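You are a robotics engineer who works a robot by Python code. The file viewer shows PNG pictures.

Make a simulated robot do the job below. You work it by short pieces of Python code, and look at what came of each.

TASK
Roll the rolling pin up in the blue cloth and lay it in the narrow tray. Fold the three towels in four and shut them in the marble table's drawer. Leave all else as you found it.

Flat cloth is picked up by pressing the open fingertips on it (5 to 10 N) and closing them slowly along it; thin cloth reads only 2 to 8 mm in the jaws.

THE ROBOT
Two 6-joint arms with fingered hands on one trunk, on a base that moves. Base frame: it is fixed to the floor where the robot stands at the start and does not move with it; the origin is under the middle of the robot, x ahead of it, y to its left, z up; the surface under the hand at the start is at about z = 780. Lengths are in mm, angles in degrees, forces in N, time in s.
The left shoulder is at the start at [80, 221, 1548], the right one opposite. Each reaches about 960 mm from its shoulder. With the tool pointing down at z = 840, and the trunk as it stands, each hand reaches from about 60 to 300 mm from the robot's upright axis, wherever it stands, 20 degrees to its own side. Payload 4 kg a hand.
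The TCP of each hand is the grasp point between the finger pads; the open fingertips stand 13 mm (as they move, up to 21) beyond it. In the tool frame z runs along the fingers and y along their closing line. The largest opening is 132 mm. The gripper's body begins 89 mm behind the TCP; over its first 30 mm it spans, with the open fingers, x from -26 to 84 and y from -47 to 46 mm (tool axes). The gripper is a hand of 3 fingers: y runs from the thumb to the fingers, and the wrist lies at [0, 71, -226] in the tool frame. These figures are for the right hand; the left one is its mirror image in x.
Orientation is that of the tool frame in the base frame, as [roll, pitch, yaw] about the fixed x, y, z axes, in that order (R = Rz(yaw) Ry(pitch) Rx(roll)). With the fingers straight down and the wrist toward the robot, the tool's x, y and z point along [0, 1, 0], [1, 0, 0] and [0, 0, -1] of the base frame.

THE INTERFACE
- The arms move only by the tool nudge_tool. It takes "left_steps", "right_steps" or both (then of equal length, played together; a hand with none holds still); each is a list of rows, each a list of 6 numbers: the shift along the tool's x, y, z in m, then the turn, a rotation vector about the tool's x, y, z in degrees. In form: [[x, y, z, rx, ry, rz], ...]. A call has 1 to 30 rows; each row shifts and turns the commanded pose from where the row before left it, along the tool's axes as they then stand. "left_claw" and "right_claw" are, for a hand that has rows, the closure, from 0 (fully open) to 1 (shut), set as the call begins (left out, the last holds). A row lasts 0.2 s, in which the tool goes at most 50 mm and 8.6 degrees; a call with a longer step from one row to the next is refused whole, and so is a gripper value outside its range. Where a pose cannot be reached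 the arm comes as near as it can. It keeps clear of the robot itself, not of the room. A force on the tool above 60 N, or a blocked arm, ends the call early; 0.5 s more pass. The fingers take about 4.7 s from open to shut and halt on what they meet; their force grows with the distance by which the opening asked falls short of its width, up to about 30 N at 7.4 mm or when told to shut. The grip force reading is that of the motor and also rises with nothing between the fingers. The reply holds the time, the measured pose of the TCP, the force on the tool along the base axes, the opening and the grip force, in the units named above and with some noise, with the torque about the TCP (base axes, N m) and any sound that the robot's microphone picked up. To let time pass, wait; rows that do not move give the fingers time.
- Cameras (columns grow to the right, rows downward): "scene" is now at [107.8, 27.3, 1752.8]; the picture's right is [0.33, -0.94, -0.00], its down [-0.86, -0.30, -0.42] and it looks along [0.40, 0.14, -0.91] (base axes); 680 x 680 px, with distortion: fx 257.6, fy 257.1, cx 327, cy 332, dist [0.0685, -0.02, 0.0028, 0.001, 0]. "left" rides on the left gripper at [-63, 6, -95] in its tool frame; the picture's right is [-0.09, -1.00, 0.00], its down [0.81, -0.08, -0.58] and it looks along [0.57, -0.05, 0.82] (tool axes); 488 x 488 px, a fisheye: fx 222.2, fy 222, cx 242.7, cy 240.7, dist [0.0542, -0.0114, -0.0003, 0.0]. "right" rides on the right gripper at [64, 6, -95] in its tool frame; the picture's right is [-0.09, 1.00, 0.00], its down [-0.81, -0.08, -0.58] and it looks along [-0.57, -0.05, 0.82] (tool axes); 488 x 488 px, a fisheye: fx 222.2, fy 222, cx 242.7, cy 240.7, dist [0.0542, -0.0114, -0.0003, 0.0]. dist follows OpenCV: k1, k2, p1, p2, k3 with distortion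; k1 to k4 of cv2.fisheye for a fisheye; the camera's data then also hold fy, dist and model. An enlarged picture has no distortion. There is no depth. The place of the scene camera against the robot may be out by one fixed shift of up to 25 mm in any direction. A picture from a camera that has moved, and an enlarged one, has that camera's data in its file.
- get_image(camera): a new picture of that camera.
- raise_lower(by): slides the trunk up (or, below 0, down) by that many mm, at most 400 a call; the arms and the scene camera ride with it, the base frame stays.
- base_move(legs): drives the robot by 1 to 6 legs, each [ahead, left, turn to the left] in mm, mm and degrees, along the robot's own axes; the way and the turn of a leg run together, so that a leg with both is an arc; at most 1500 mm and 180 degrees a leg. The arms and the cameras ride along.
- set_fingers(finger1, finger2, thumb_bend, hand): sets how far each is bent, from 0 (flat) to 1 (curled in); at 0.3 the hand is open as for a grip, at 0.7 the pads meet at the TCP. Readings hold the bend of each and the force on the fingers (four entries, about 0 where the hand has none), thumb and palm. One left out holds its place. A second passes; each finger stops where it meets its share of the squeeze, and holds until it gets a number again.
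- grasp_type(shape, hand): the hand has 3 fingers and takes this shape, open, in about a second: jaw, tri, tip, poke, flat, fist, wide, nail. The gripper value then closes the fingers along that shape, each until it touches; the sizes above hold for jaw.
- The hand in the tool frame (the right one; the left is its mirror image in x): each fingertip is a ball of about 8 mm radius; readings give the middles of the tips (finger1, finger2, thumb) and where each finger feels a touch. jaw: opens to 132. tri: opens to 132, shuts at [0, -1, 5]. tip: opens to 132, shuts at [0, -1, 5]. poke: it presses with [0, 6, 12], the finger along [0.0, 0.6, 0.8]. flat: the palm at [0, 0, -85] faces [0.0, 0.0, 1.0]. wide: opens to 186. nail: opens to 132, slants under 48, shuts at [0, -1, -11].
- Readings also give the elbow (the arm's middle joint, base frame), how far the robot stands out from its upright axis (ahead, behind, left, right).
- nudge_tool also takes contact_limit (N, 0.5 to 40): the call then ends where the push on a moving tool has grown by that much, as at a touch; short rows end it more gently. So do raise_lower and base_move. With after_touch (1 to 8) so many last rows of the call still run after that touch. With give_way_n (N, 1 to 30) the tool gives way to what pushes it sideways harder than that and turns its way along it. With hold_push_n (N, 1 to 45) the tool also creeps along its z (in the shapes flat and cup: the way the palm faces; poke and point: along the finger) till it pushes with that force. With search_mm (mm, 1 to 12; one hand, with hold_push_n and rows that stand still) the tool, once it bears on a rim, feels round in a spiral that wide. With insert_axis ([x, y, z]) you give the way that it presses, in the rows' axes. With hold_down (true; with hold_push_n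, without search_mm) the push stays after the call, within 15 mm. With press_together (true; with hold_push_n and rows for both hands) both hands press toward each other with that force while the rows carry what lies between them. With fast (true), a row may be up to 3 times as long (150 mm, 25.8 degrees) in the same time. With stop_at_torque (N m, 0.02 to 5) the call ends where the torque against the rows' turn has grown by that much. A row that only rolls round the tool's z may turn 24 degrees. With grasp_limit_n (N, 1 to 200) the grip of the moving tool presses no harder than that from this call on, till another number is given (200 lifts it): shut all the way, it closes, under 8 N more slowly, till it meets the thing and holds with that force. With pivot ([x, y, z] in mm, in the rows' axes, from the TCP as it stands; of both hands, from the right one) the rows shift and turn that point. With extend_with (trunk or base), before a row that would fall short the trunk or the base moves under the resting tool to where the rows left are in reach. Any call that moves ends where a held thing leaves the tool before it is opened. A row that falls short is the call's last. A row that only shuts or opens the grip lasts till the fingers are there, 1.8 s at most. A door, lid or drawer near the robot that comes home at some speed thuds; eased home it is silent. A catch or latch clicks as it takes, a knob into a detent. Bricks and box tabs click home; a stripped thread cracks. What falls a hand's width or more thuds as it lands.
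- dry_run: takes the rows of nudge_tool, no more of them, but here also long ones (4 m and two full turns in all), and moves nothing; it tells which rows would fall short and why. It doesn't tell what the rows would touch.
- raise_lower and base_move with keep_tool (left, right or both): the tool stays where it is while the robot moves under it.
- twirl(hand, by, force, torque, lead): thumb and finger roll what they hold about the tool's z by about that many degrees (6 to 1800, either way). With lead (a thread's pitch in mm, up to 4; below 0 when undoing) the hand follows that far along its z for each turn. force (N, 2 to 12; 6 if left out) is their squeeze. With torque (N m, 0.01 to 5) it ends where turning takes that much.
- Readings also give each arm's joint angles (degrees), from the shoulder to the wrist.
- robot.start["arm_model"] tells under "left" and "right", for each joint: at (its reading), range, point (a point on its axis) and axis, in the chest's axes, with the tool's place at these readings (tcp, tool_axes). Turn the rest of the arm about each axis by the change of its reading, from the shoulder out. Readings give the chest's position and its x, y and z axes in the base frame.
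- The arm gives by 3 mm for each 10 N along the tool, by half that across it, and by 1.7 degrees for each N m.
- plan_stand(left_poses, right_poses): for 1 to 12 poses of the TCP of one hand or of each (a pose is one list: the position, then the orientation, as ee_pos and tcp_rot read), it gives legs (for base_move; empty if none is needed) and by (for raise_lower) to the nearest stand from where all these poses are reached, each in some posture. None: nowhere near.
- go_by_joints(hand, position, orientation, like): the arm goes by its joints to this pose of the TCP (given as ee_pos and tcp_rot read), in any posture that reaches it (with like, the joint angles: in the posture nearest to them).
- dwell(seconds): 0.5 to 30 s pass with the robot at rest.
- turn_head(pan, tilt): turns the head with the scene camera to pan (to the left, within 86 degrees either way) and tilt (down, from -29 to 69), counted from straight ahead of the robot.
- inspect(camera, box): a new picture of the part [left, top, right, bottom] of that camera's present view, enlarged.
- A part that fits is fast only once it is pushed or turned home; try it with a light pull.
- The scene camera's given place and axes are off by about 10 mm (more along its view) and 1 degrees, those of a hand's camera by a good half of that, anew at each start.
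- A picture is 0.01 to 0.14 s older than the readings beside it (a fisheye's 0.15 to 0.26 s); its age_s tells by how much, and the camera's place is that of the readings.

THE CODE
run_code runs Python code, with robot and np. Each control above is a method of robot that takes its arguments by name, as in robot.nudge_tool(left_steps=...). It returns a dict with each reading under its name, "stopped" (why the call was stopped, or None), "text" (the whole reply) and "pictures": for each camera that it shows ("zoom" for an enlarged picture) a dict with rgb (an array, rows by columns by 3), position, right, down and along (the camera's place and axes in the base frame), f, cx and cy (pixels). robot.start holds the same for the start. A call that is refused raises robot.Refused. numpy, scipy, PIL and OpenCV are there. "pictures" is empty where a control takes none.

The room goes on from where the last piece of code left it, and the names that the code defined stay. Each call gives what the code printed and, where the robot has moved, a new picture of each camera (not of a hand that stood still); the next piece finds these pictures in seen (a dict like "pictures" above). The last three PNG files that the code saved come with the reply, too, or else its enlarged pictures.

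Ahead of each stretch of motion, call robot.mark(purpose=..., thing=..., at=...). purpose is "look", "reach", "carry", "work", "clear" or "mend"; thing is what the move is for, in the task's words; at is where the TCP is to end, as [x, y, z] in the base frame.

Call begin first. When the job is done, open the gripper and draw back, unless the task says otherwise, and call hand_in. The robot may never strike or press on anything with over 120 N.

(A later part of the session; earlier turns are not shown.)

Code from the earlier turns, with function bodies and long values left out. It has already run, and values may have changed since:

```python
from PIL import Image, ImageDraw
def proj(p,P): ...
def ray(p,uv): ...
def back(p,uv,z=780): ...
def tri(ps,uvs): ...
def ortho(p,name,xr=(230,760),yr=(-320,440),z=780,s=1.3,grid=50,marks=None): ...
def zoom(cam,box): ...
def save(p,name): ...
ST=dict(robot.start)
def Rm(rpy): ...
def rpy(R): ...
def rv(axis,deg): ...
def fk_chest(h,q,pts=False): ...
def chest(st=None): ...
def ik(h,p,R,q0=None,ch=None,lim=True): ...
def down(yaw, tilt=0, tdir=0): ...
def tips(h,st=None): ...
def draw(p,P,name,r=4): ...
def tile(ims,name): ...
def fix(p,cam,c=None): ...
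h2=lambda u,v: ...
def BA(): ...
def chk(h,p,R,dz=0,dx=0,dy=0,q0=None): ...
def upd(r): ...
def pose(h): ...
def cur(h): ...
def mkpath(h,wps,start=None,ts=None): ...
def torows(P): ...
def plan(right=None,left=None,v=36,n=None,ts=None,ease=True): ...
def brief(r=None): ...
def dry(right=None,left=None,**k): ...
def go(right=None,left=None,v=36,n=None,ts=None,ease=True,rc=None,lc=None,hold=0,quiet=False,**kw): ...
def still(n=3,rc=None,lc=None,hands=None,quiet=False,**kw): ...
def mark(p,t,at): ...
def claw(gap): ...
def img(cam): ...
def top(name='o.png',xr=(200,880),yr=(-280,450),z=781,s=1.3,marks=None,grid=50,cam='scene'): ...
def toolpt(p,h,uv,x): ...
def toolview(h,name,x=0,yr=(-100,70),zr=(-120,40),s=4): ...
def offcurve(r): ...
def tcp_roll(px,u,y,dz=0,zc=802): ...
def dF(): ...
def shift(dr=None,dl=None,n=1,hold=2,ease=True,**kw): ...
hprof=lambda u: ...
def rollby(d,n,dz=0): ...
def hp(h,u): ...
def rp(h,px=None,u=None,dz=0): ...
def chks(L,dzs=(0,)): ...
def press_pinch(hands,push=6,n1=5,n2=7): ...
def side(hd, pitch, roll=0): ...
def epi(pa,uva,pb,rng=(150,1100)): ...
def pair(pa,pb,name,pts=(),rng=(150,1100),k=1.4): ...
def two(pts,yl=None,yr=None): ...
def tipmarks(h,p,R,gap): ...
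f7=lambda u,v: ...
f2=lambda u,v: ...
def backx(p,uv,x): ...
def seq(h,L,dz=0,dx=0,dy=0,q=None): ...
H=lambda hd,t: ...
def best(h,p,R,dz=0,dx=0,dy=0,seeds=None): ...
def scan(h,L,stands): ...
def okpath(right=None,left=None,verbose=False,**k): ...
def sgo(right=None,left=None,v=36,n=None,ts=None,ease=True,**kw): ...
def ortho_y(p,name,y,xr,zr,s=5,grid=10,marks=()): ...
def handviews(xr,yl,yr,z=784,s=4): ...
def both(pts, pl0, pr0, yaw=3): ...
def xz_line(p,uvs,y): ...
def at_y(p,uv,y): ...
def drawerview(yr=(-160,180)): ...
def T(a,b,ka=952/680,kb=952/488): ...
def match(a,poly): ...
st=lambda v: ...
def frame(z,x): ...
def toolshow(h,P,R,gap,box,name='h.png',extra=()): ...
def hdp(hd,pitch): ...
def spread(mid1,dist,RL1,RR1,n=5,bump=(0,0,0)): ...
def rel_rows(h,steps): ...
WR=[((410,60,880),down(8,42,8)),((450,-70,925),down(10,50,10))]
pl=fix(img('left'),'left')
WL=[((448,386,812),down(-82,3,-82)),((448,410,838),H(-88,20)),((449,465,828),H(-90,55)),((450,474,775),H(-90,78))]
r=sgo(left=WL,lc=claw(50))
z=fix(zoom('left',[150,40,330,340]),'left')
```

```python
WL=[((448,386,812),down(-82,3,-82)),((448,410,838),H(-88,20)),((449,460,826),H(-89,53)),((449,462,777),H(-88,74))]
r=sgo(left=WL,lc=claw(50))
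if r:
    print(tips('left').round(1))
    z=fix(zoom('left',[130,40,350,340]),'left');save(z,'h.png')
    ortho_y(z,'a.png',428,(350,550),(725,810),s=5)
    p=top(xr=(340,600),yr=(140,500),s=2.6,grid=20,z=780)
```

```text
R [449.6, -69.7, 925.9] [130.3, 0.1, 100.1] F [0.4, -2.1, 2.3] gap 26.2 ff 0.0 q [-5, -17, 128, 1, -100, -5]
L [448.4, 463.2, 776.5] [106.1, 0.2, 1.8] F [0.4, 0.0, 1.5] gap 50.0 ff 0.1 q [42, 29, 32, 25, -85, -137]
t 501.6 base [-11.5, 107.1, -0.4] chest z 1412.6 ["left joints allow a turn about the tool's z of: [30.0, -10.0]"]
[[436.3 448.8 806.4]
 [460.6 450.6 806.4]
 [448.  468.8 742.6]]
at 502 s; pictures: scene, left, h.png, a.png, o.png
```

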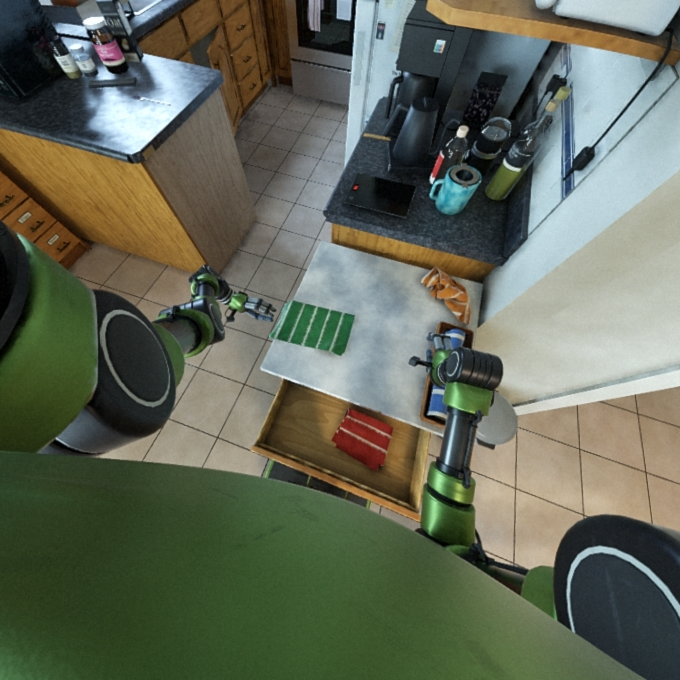

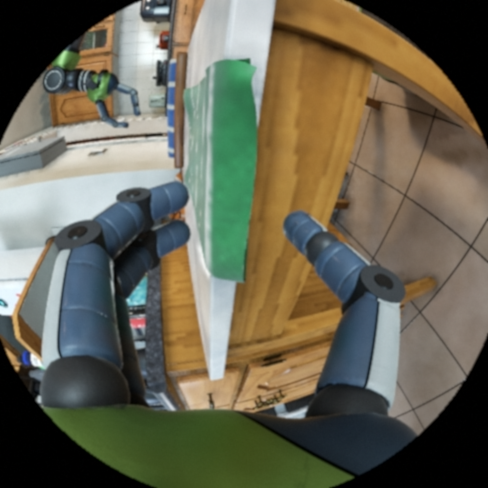

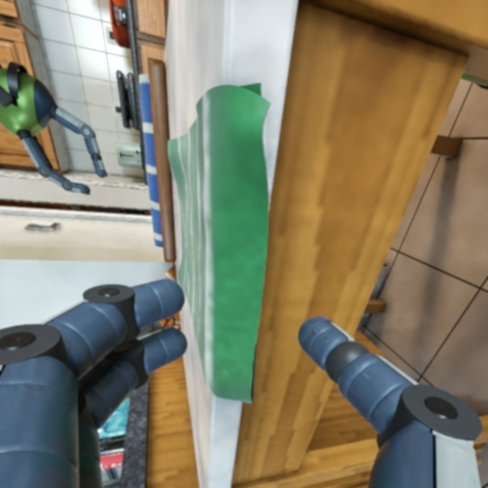

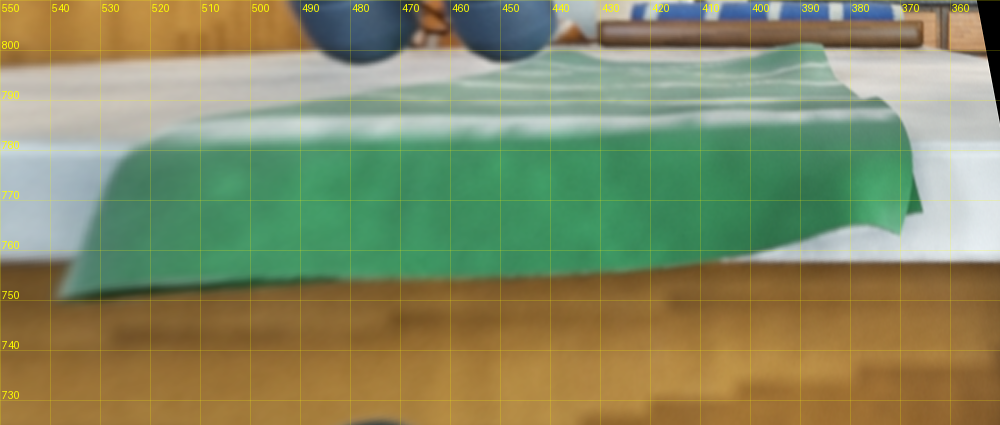

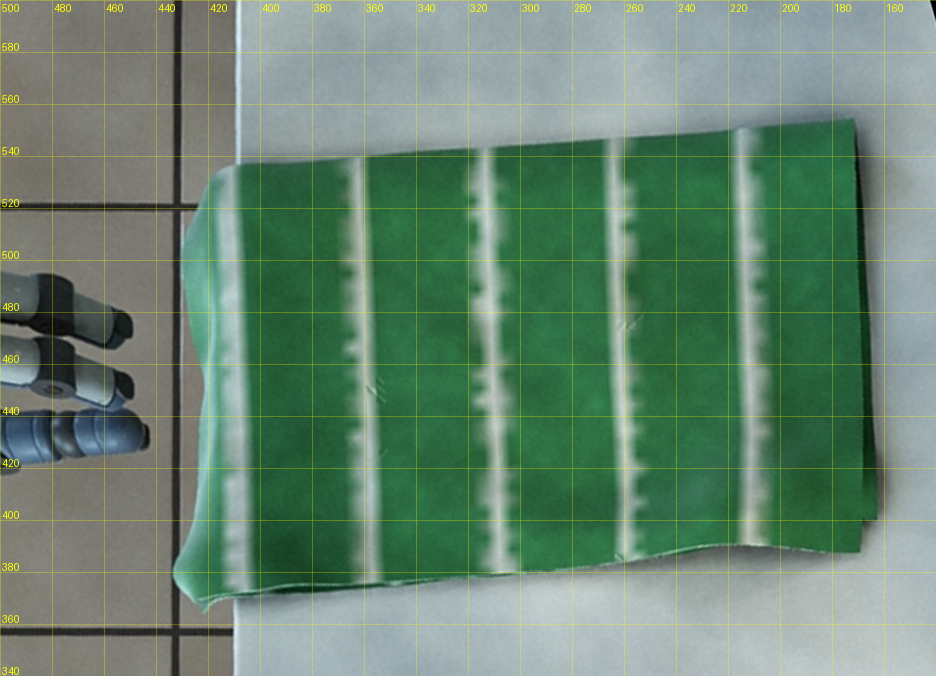

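```python
R=H(-88,74)
mark('work','green towel',(449,427,752))
r=sgo(left=[((449,440,766),R),((449,410,758),R)],lc=claw(70),v=12,contact_limit=5)
print(tips('left').round(1))
r=shift(dl=(0,0,-9),n=4,hold=0,contact_limit=3);print(pose('left')[0],ST['left_wrist_force'],tips('left').round(1))
z=fix(zoom('left',[100,40,400,340]),'left');save(z,'h.png')
```

```text
R [449.6, -70.0, 925.8] [130.3, 0.0, 100.2] F [0.5, -2.0, 2.4] gap 26.2 ff 0.1 q [-5, -17, 128, 1, -100, -5]
L [449.8, 409.7, 757.4] [106.4, -0.1, 2.2] F [0.4, -0.3, 1.6] gap 69.3 ff 0.0 q [37, 22, 40, 28, -84, -133]
t 504.7 base [-11.5, 107.1, -0.4] chest z 1412.6 ["left joints allow a turn about the tool's z of: [40.0, -20.0]"]
[[437.8 392.3 797.4]
 [462.5 392.6 797.2]
 [449.8 417.9 714.6]]
[449.8 409.7 748.9] [0.8, 0.7, 2.9] [[438.3 391.5 789.6]
 [461.7 393.  789.9]
 [449.8 417.7 706. ]]
at 506 s; pictures: scene, left, h.png
```

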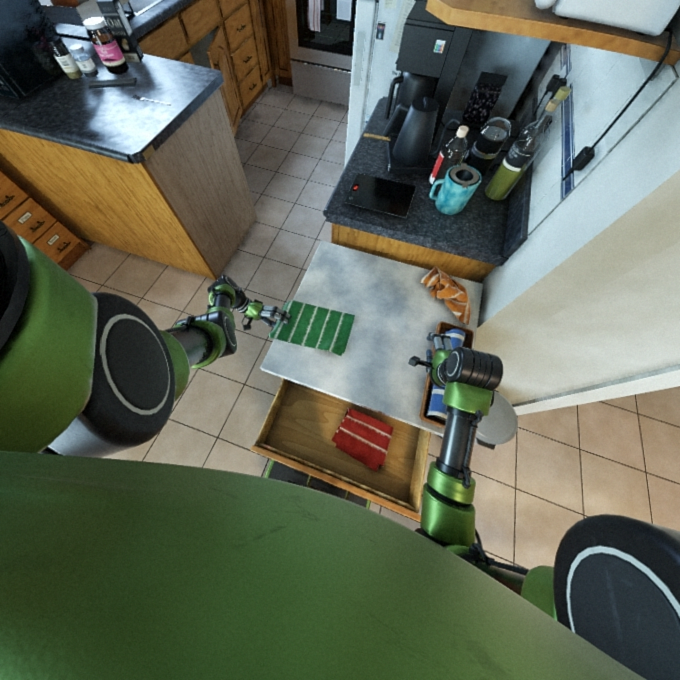

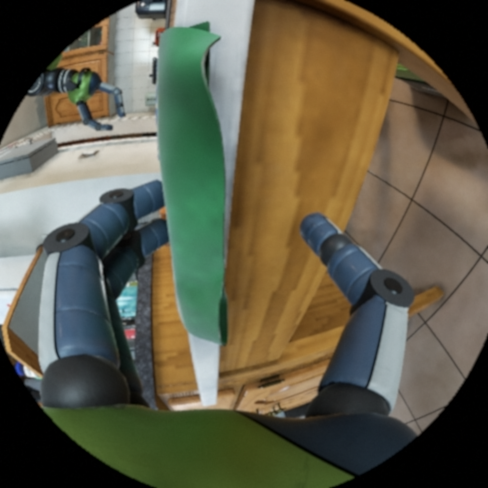

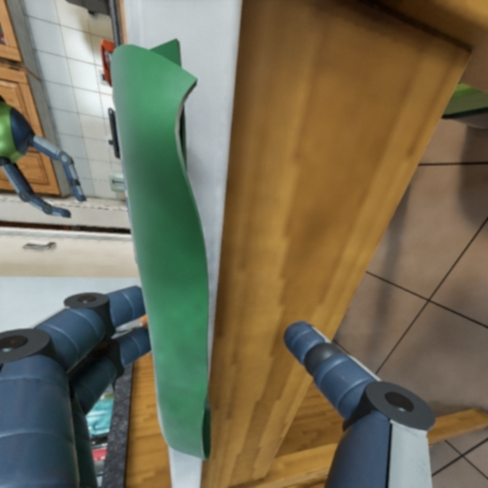

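```python
r=shift(dl=(0,0,-1.5),n=1,hold=0)
r=shift(dl=(0,17,0),n=4,hold=1);print(pose('left')[0],ST['left_wrist_force'])
R=H(-88,74)
r=go(left=[((450,426,755),R),((450,403,757),R)],v=9,contact_limit=6);print(tips('left').round(1))
z=fix(zoom('left',[100,20,400,360]),'left');save(z,'h.png')
ortho_y(z,'a.png',422,(350,550),(705,800),s=5)
p=top(xr=(340,600),yr=(140,500),s=2.6,grid=20,z=783)
```

```text
[449.6 426.5 748.4] [0.5, -1.4, 7.9]
R [449.6, -70.0, 925.9] [130.3, 0.0, 100.2] F [0.5, -2.0, 2.5] gap 26.2 ff 0.0 q [-5, -17, 128, 1, -100, -5]
L [449.9, 402.9, 755.7] [106.1, -0.1, 1.8] F [0.3, 0.5, 1.3] gap 69.3 ff 0.1 q [36, 22, 40, 28, -84, -133]
t 510.9 base [-11.5, 107.1, -0.4] chest z 1412.6 ["left joints allow a turn about the tool's z of: [40.0, -20.0]"]
[[438.4 385.6 795.7]
 [463.1 387.  795.3]
 [449.9 410.9 712.8]]
at 511 s; pictures: scene, left, h.png, a.png, o.png
```

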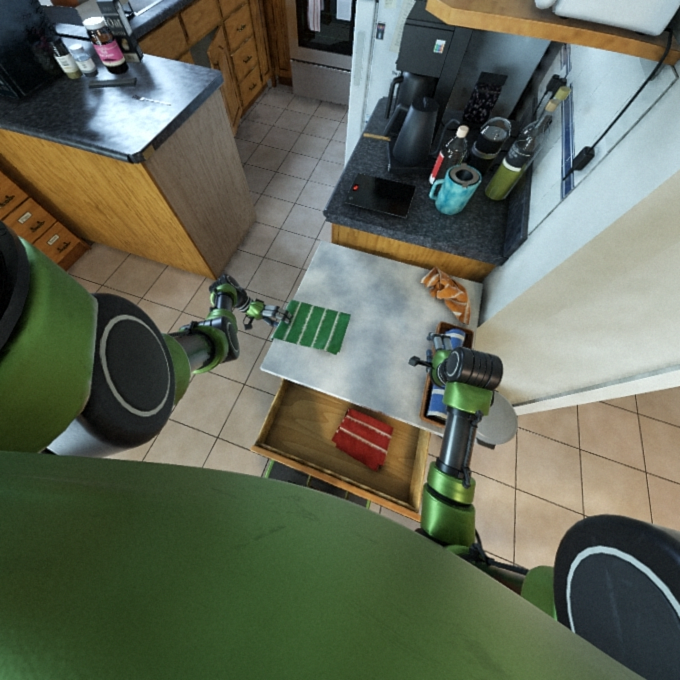

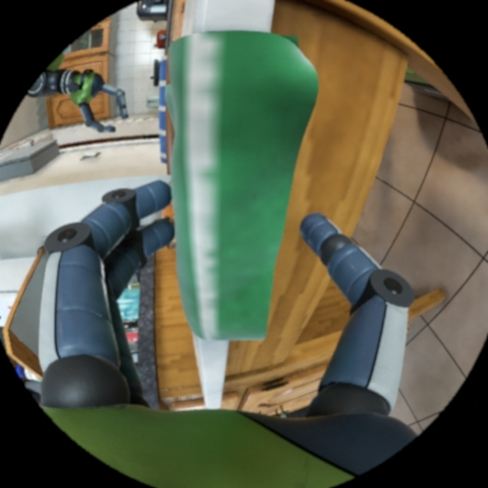

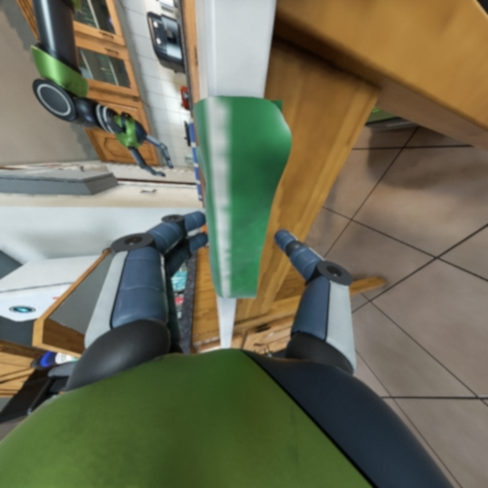

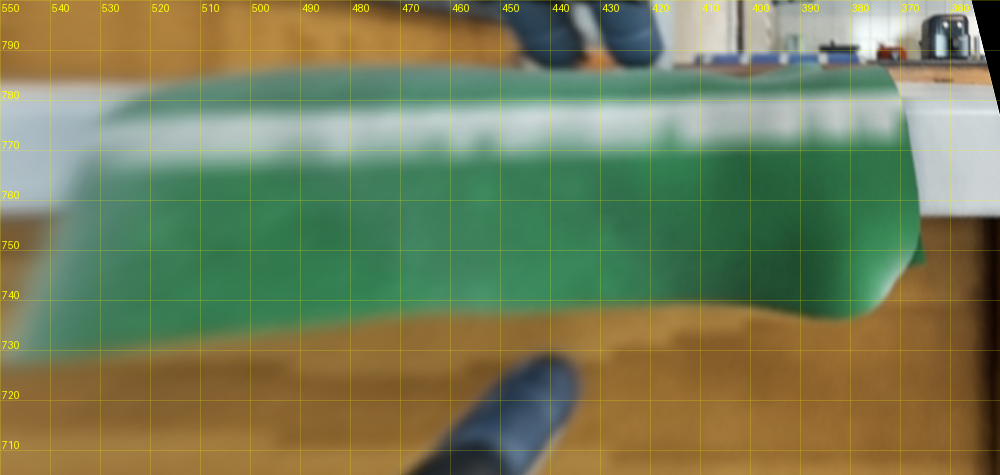

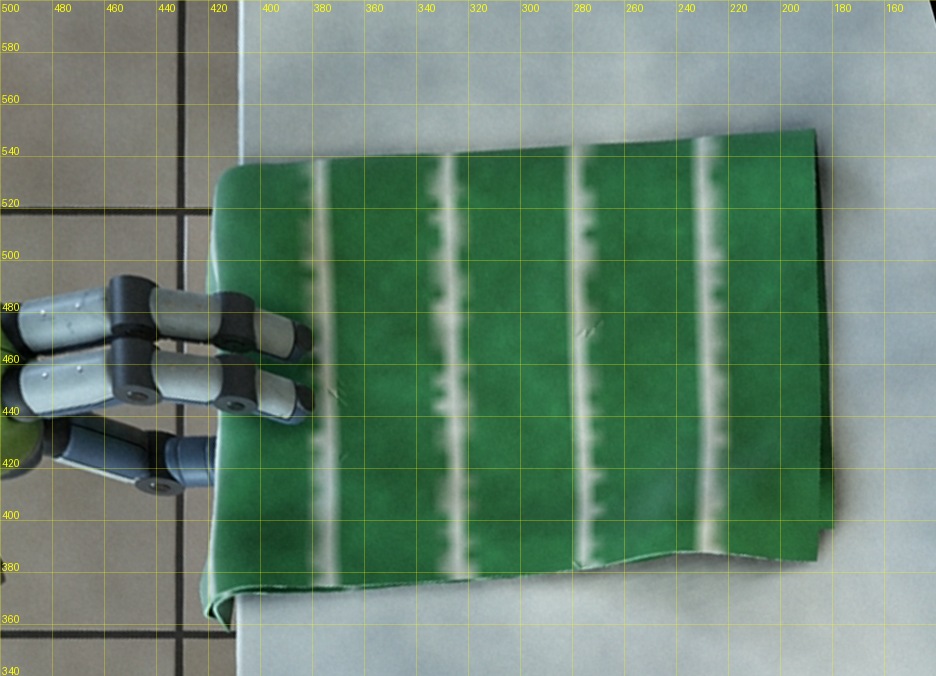

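```python
mark('reach','green towel',(452,438,784))
r=go(left=[((452,400,774),R),((452,402,785),R),((452,418,788),R)],v=8);print(tips('left').round(1))
z=fix(zoom('left',[150,60,400,330]),'left');Image.fromarray(z['rgb']).resize((900,900),Image.LANCZOS).save('h.png')
```

```text
R [449.7, -69.9, 925.9] [130.3, 0.0, 100.2] F [0.7, -1.9, 2.2] gap 26.2 ff 0.1 q [-5, -17, 128, 1, -100, -5]
L [451.6, 418.2, 788.0] [106.1, -0.1, 2.2] F [0.3, -0.4, 1.1] gap 69.6 ff 0.1 q [38, 20, 50, 27, -91, -130]
t 512.9 base [-11.5, 107.1, -0.4] chest z 1412.6 ["left joints allow a turn about the tool's z of: [40.0, -30.0]"]
[[440.2 400.8 828. ]
 [464.9 402.4 827.6]
 [451.6 426.2 745.1]]
at 513 s; pictures: scene, left, h.png
```

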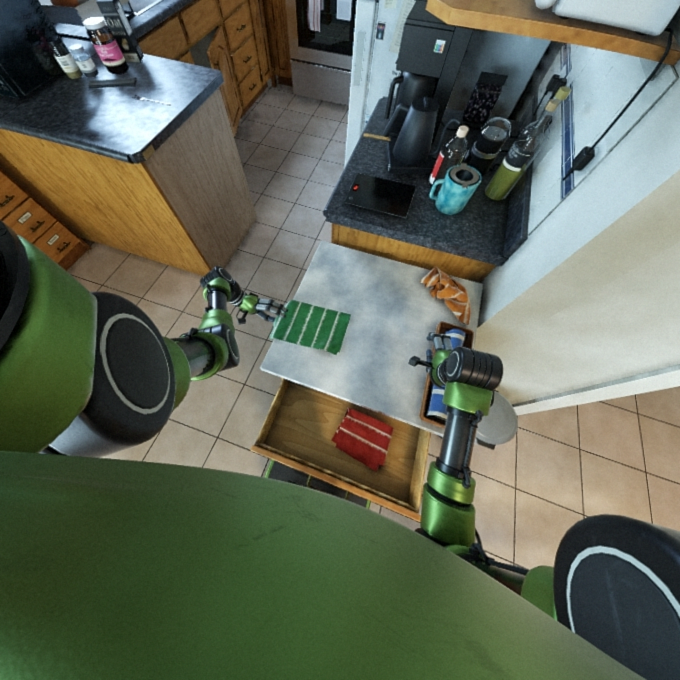

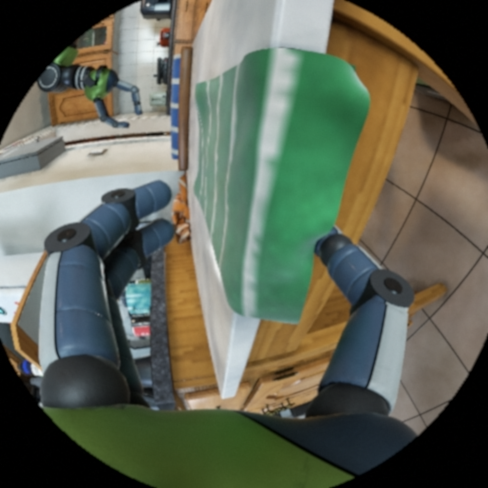

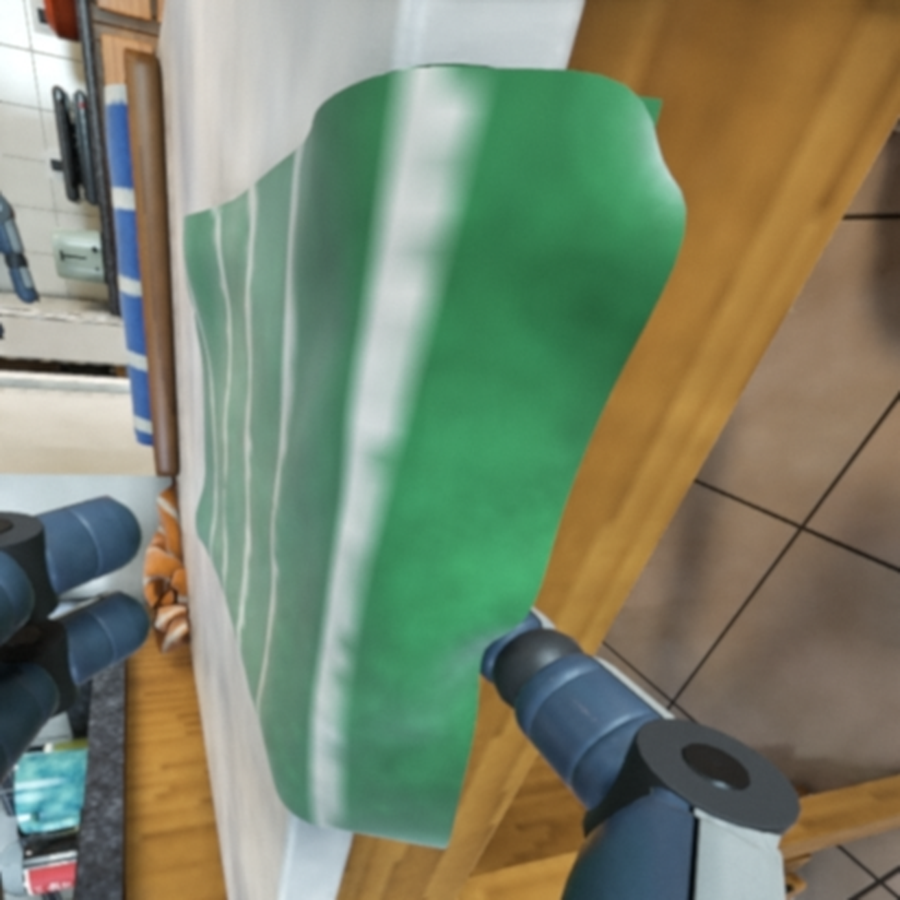

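```python
steps=[[0,2,0],[0,3,0],[0,3,0],[0,3,0],[0,2,1],[0,1.5,1],[0,1,1],[0,0,1],[0,0,0],[0,0,0]]
r=upd(robot.nudge_tool(left_steps=rel_rows('left',steps),left_claw=claw(18)));brief(r);print(tips('left').round(1))
z=fix(zoom('left',[130,60,380,330]),'left');Image.fromarray(z['rgb']).resize((900,900),Image.LANCZOS).save('h.png')
p=top(xr=(340,600),yr=(300,500),s=3.5,grid=20,z=783)
```

```text
R [449.6, -69.9, 925.8] [130.3, 0.0, 100.2] F [0.6, -1.9, 2.3] gap 26.2 ff 0.1 q [-5, -17, 128, 1, -100, -5]
L [452.0, 434.0, 791.5] [106.1, 0.0, 2.2] F [0.4, 0.2, 0.9] gap 18.9 ff 0.0 q [39, 22, 47, 27, -91, -131]
t 515.1 base [-11.5, 107.1, -0.4] chest z 1412.6 ["left joints allow a turn about the tool's z of: [40.0, -30.0]"]
[[440.2 423.6 806.3]
 [463.8 424.7 807. ]
 [452.1 435.6 772.7]]
at 515 s; pictures: scene, left, h.png, o.png
```

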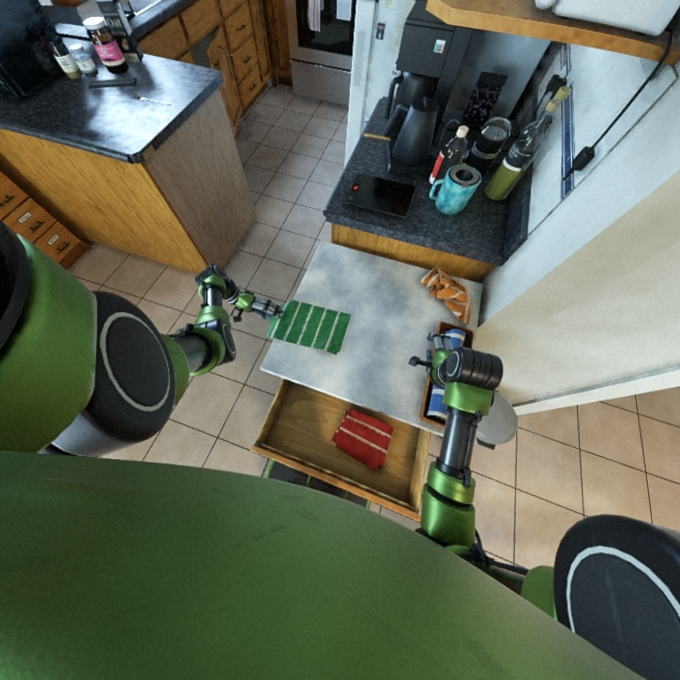

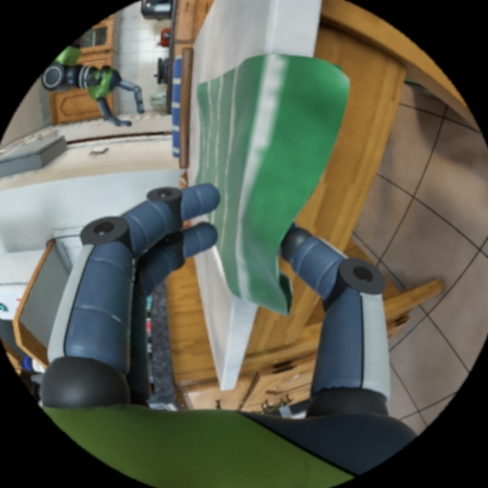

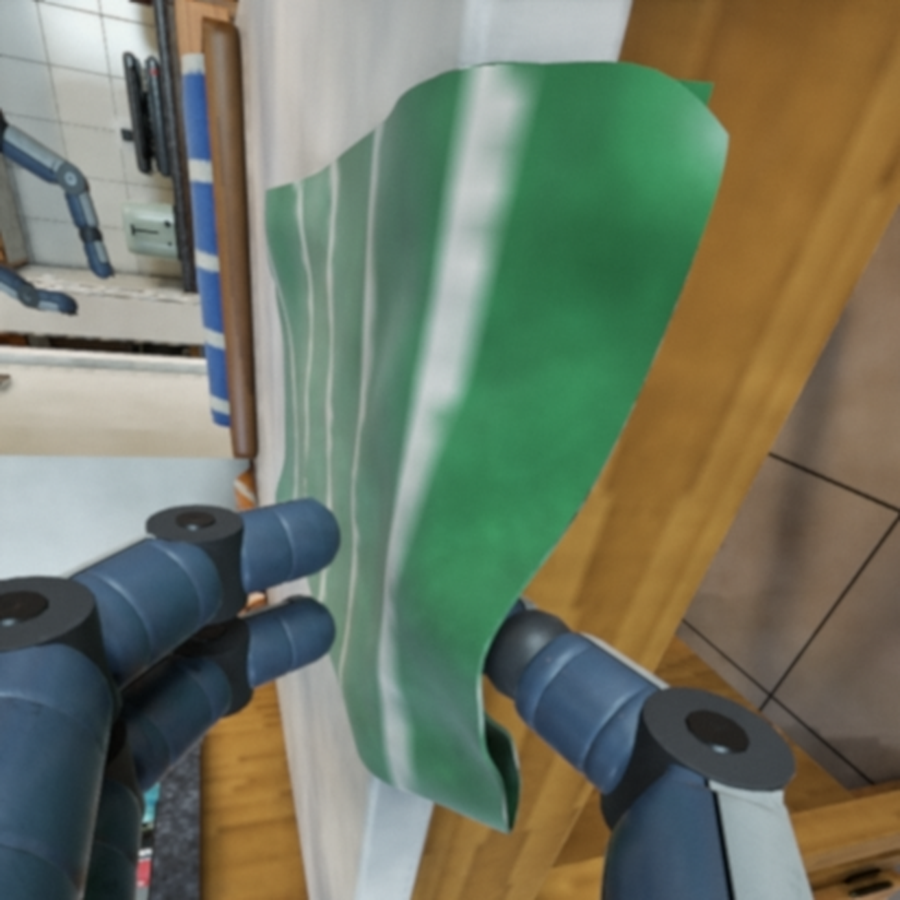

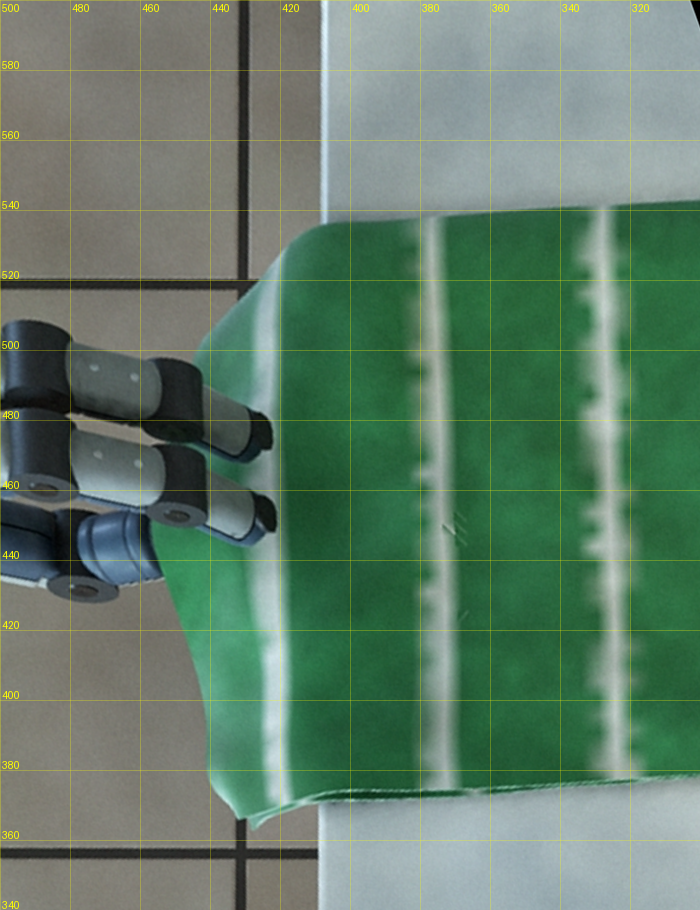

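```python
r=upd(robot.nudge_tool(left_steps=rel_rows('left',[[0,1,-1],[0,1,-2],[0,0,-1],[0,0,0],[0,0,0],[0,0,0]]),left_claw=1,grasp_limit_n=8));brief(r);print(ST['left_fingertips'])
mark('carry','green towel',(165,290,1040))
r=sgo(left=[((450,425,825),H(-89,70)),((440,370,885),H(-90,68))],v=20)
print(ST['left_fingertips'])
z=fix(zoom('left',[100,40,420,360]),'left');Image.fromarray(z['rgb']).resize((900,900),Image.LANCZOS).save('h.png')
```

```text
R [449.6, -69.9, 925.8] [130.3, 0.0, 100.2] F [0.3, -1.7, 2.6] gap 26.2 ff 0.0 q [-5, -17, 128, 1, -100, -5]
L [451.8, 435.6, 787.8] [105.9, 0.1, 2.2] F [0.0, 0.0, 1.1] gap 0.0 ff 8.3 q [39, 23, 45, 27, -90, -132]
t 516.8 base [-11.5, 107.1, -0.4] chest z 1412.6 ["left joints allow a turn about the tool's z of: [40.0, -30.0]"]
[[-12.1, 3.8, 7.1], [11.4, 5.2, 6.0], [-0.2, -8.6, 4.8]]
R [449.6, -70.2, 925.8] [130.3, 0.0, 100.2] F [0.8, -2.2, 2.5] gap 26.2 ff 0.1 q [-5, -17, 128, 1, -100, -5]
L [440.1, 370.4, 884.9] [111.9, 0.0, -0.1] F [0.1, 0.2, 0.6] gap 0.0 ff 8.3 q [31, 8, 86, 25, -108, -116]
t 519.1 base [-11.5, 107.1, -0.4] chest z 1412.6 ["left joints allow a turn about the tool's z of: [60.0, -10.0]"]
[[-12.1, 3.8, 7.1], [12.5, 3.5, 5.8], [-0.2, -8.6, 4.8]]
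at 519 s; pictures: scene, left, h.png
```

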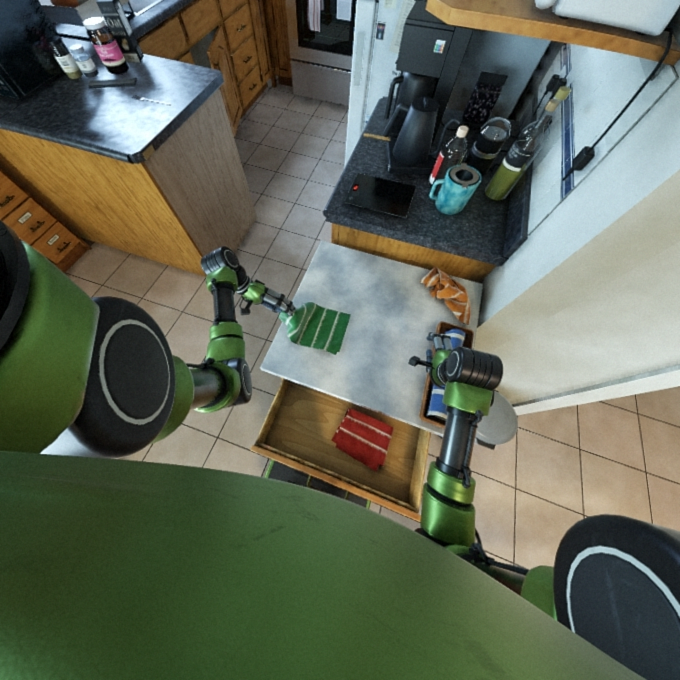

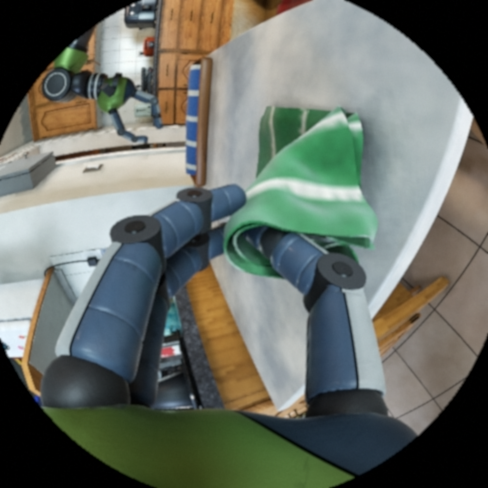

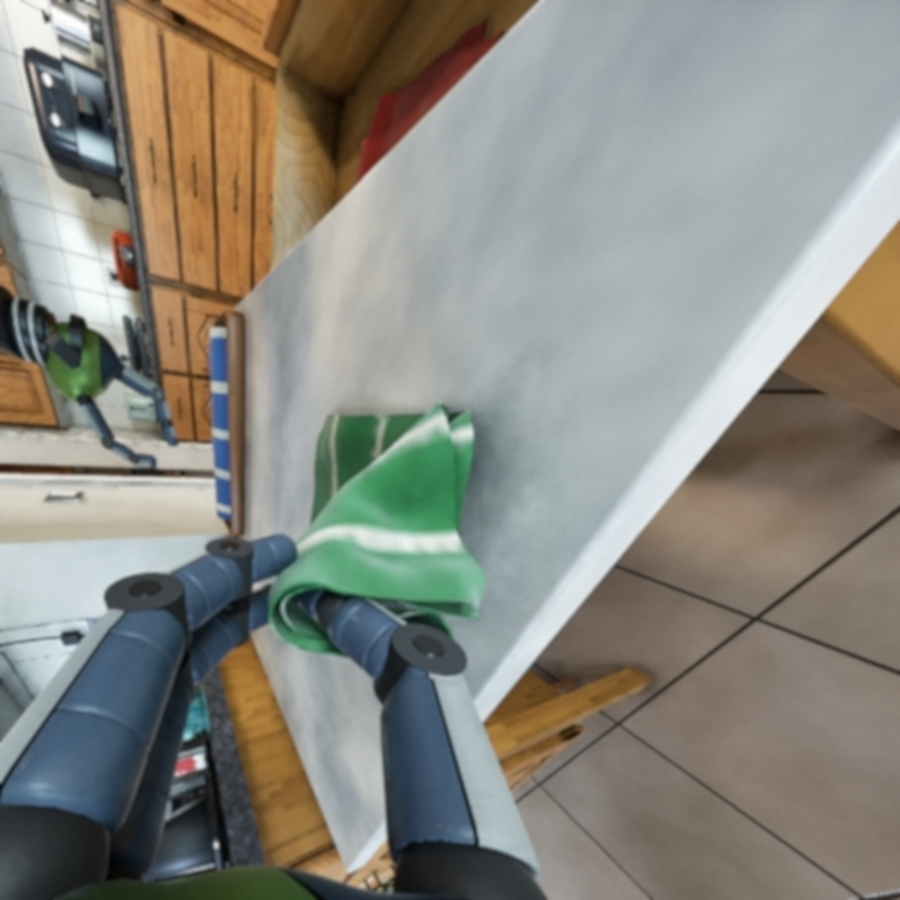

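```python
mark('work','green towel',(465,212,806))
W=[((448,325,892),H(-89,45)),((456,275,872),H(-88,22)),((462,238,838),H(-87,6))]
ok=okpath(left=W+[((465,212,806),H(-87,-6))],v=16,verbose=True)
seq('left',{str(i):w for i,w in enumerate(W+[((465,212,806),H(-87,-6))])})
seq('left',{str(i):w for i,w in enumerate(W+[((465,212,806),H(-87,-15))])},dz=60)
```

```text
28 rows: every row is in reach
left fingertips at the last pose, as now bent (base frame): [[453.0, 208.0, 798.0], [477.0, 209.0, 799.0], [464.0, 221.0, 801.0]]
  0 0 [  16.    3.  104.    5. -108. -103.] 0 elbow [ 131.  235. -372.]
  0 1 [  -5.    2.  105.  -19. -109.  -89.] 0 elbow [ 131.  215. -372.]
  0 2 [ -19.    6.   94.  -34. -111.  -78.] 0 elbow [ 151.  195. -368.]
  0 3 [ -27.   12.   80.  -42. -112.  -69.] 0 elbow [ 177.  168. -359.]
  60 0 [  16.    2.   95.    5.  -98. -104.] 0 elbow [ 126.  234. -373.]
  60 1 [  -5.    1.   96.  -18. -100.  -86.] 0 elbow [ 124.  216. -373.]
  60 2 [ -19.    6.   84.  -32. -102.  -72.] 0 elbow [ 152.  195. -368.]
  60 3 [ -31.   18.   58.  -45. -107.  -57.] 0 elbow [ 207.  143. -344.]
at 519 s; pictures: scene
```

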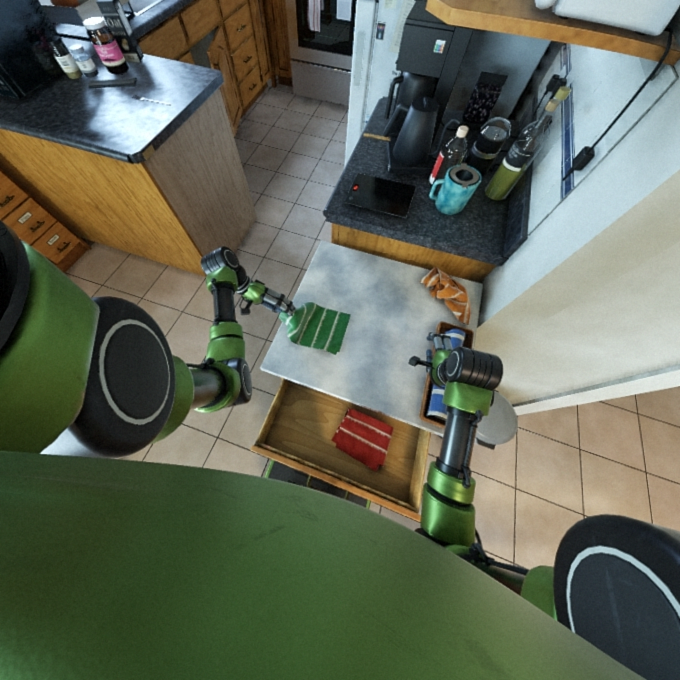

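```python
W=[((448,325,897),H(-89,46)),((456,275,876),H(-88,23)),((462,236,836),H(-87,4))]
r=sgo(left=W,v=16)
pl=fix(img('left'),'left');Image.fromarray(pl['rgb']).resize((900,900),Image.LANCZOS).save('h.png')
zr=zoom('right',[120,0,260,100]);save(zr,'z.png')
p=top(xr=(340,600),yr=(140,420),s=3,grid=20,z=785)
```

```text
R [449.6, -70.8, 925.7] [130.3, 0.0, 100.1] F [0.6, -1.7, 2.5] gap 26.2 ff 0.1 q [-5, -17, 128, 1, -100, -5]
L [461.7, 235.3, 835.7] [176.0, 0.0, 2.9] F [0.0, 0.8, 0.2] gap 0.0 ff 8.6 q [-20, 6, 94, -36, -112, -77]
t 524.8 base [-11.5, 107.1, -0.4] chest z 1412.6 ["left joints allow a turn about the tool's z of: [90.0, 0.0]"]
at 525 s; pictures: scene, left, h.png, z.png, o.png
```

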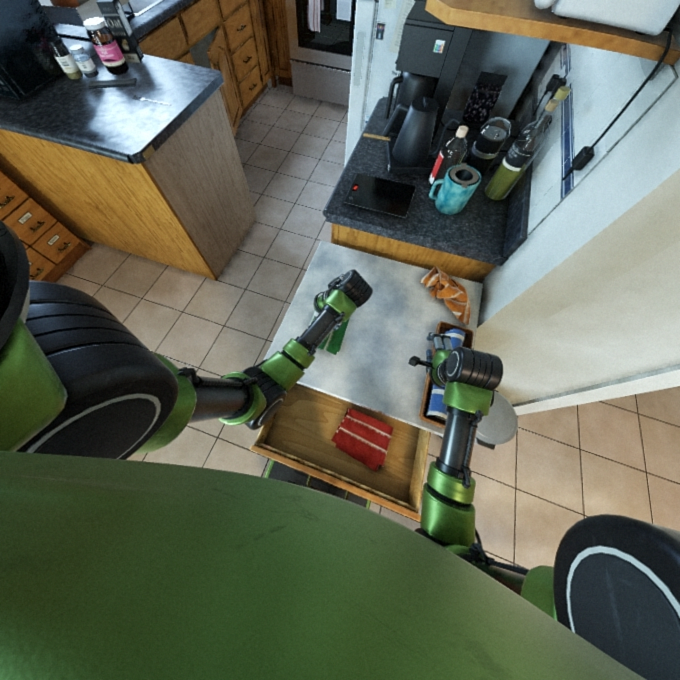

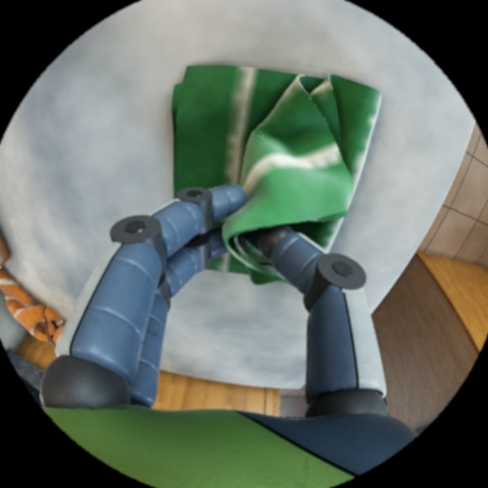

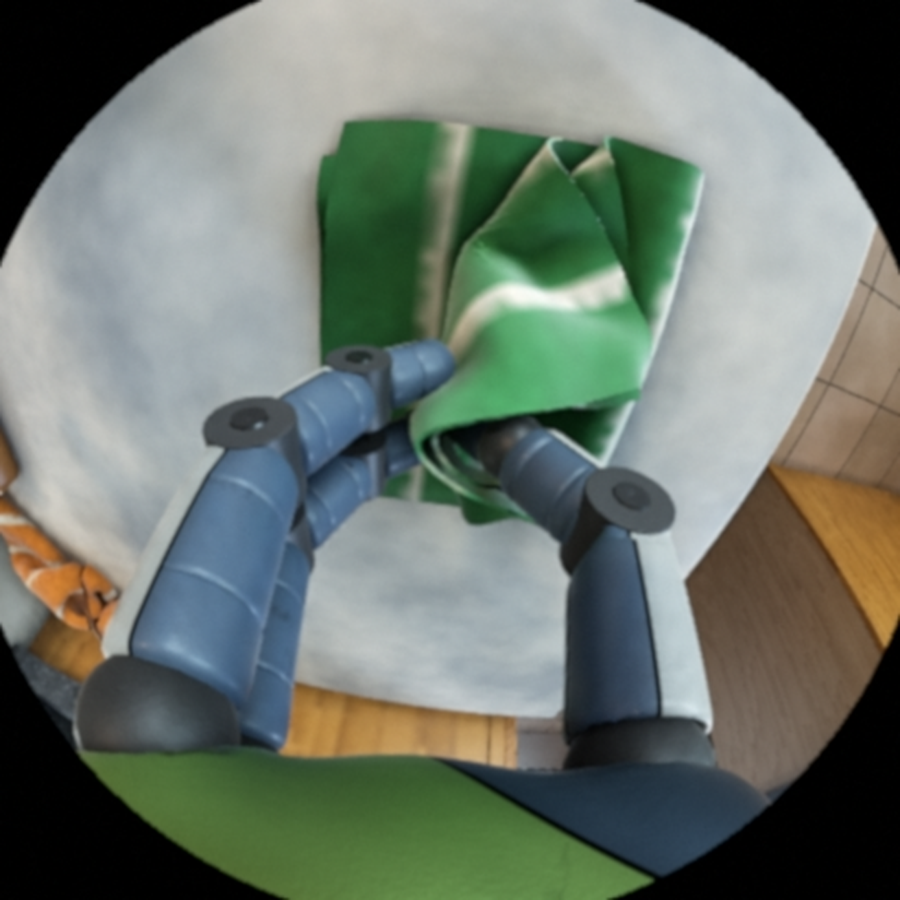

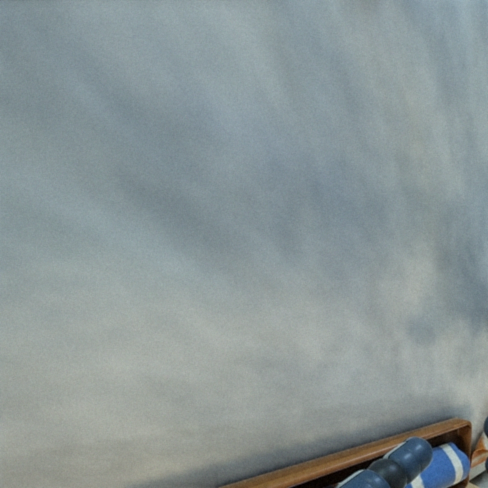

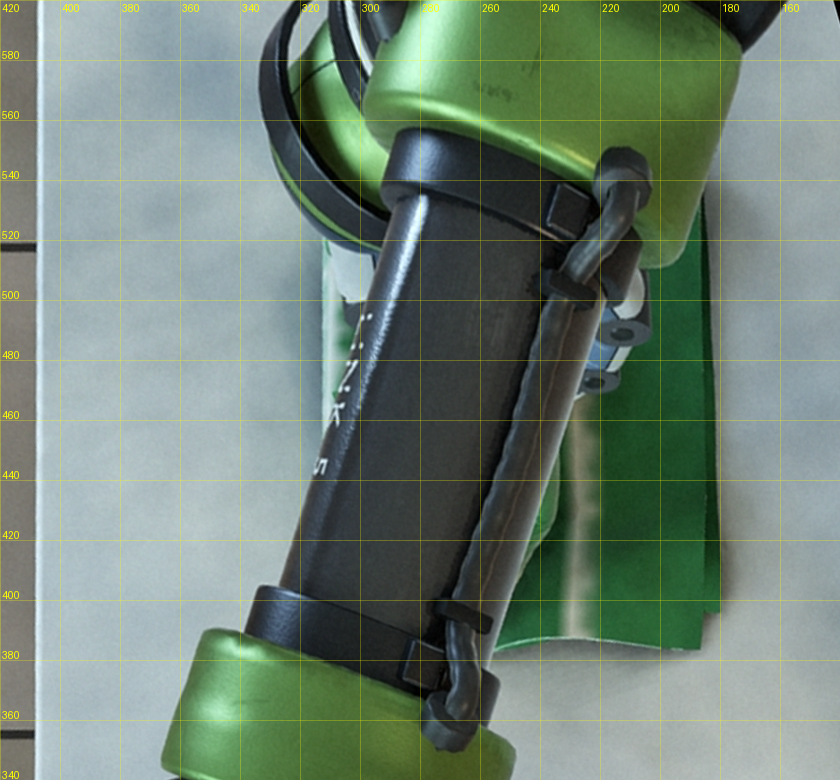

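```python
r=sgo(left=[((464,218,814),H(-87,-3)),((465,207,802),H(-87,-6))],v=10)
mark('clear','green towel',(465,185,850))
steps=[[0,-1,1],[0,-2,2],[0,-3,3],[0,-4,5],[0,-5,8],[0,-4,12],[0,-2,14]]
W=[((465,201,808),H(-87,-5)),((465,190,822),H(-87,0)),((465,186,850),H(-87,9))]
r=sgo(left=W,lc=claw(30),v=8)
pl=fix(img('left'),'left');Image.fromarray(pl['rgb']).resize((900,900),Image.LANCZOS).save('h.png')
ortho(pl,'a.png',xr=(350,580),yr=(150,350),z=790,s=4,grid=20)
p=top(xr=(340,600),yr=(140,420),s=3,grid=20,z=788)
```

```text
R [449.7, -71.0, 925.6] [130.3, -0.1, 100.2] F [0.6, -1.9, 2.3] gap 26.2 ff 0.1 q [-5, -17, 128, 1, -100, -5]
L [465.4, 206.9, 802.1] [-174.1, 0.1, 2.9] F [-0.1, 1.1, 1.2] gap 0.0 ff 8.3 q [-28, 12, 79, -42, -112, -68]
t 526.9 base [-11.5, 107.1, -0.4] chest z 1412.6 ["left joints allow a turn about the tool's z of: [100.0, 0.0]"]
R [449.6, -70.8, 925.7] [130.3, 0.0, 100.1] F [0.7, -2.1, 2.6] gap 26.2 ff 0.0 q [-5, -17, 128, 1, -100, -5]
L [465.2, 186.3, 850.0] [171.2, -0.2, 3.1] F [0.3, 0.3, 0.0] gap 31.5 ff 0.1 q [-24, 8, 94, -30, -114, -73]
t 530.5 base [-11.5, 107.1, -0.4] chest z 1412.6 ["left joints allow a turn about the tool's z of: [100.0, 0.0]"]
at 531 s; pictures: scene, left, h.png, a.png, o.png
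```

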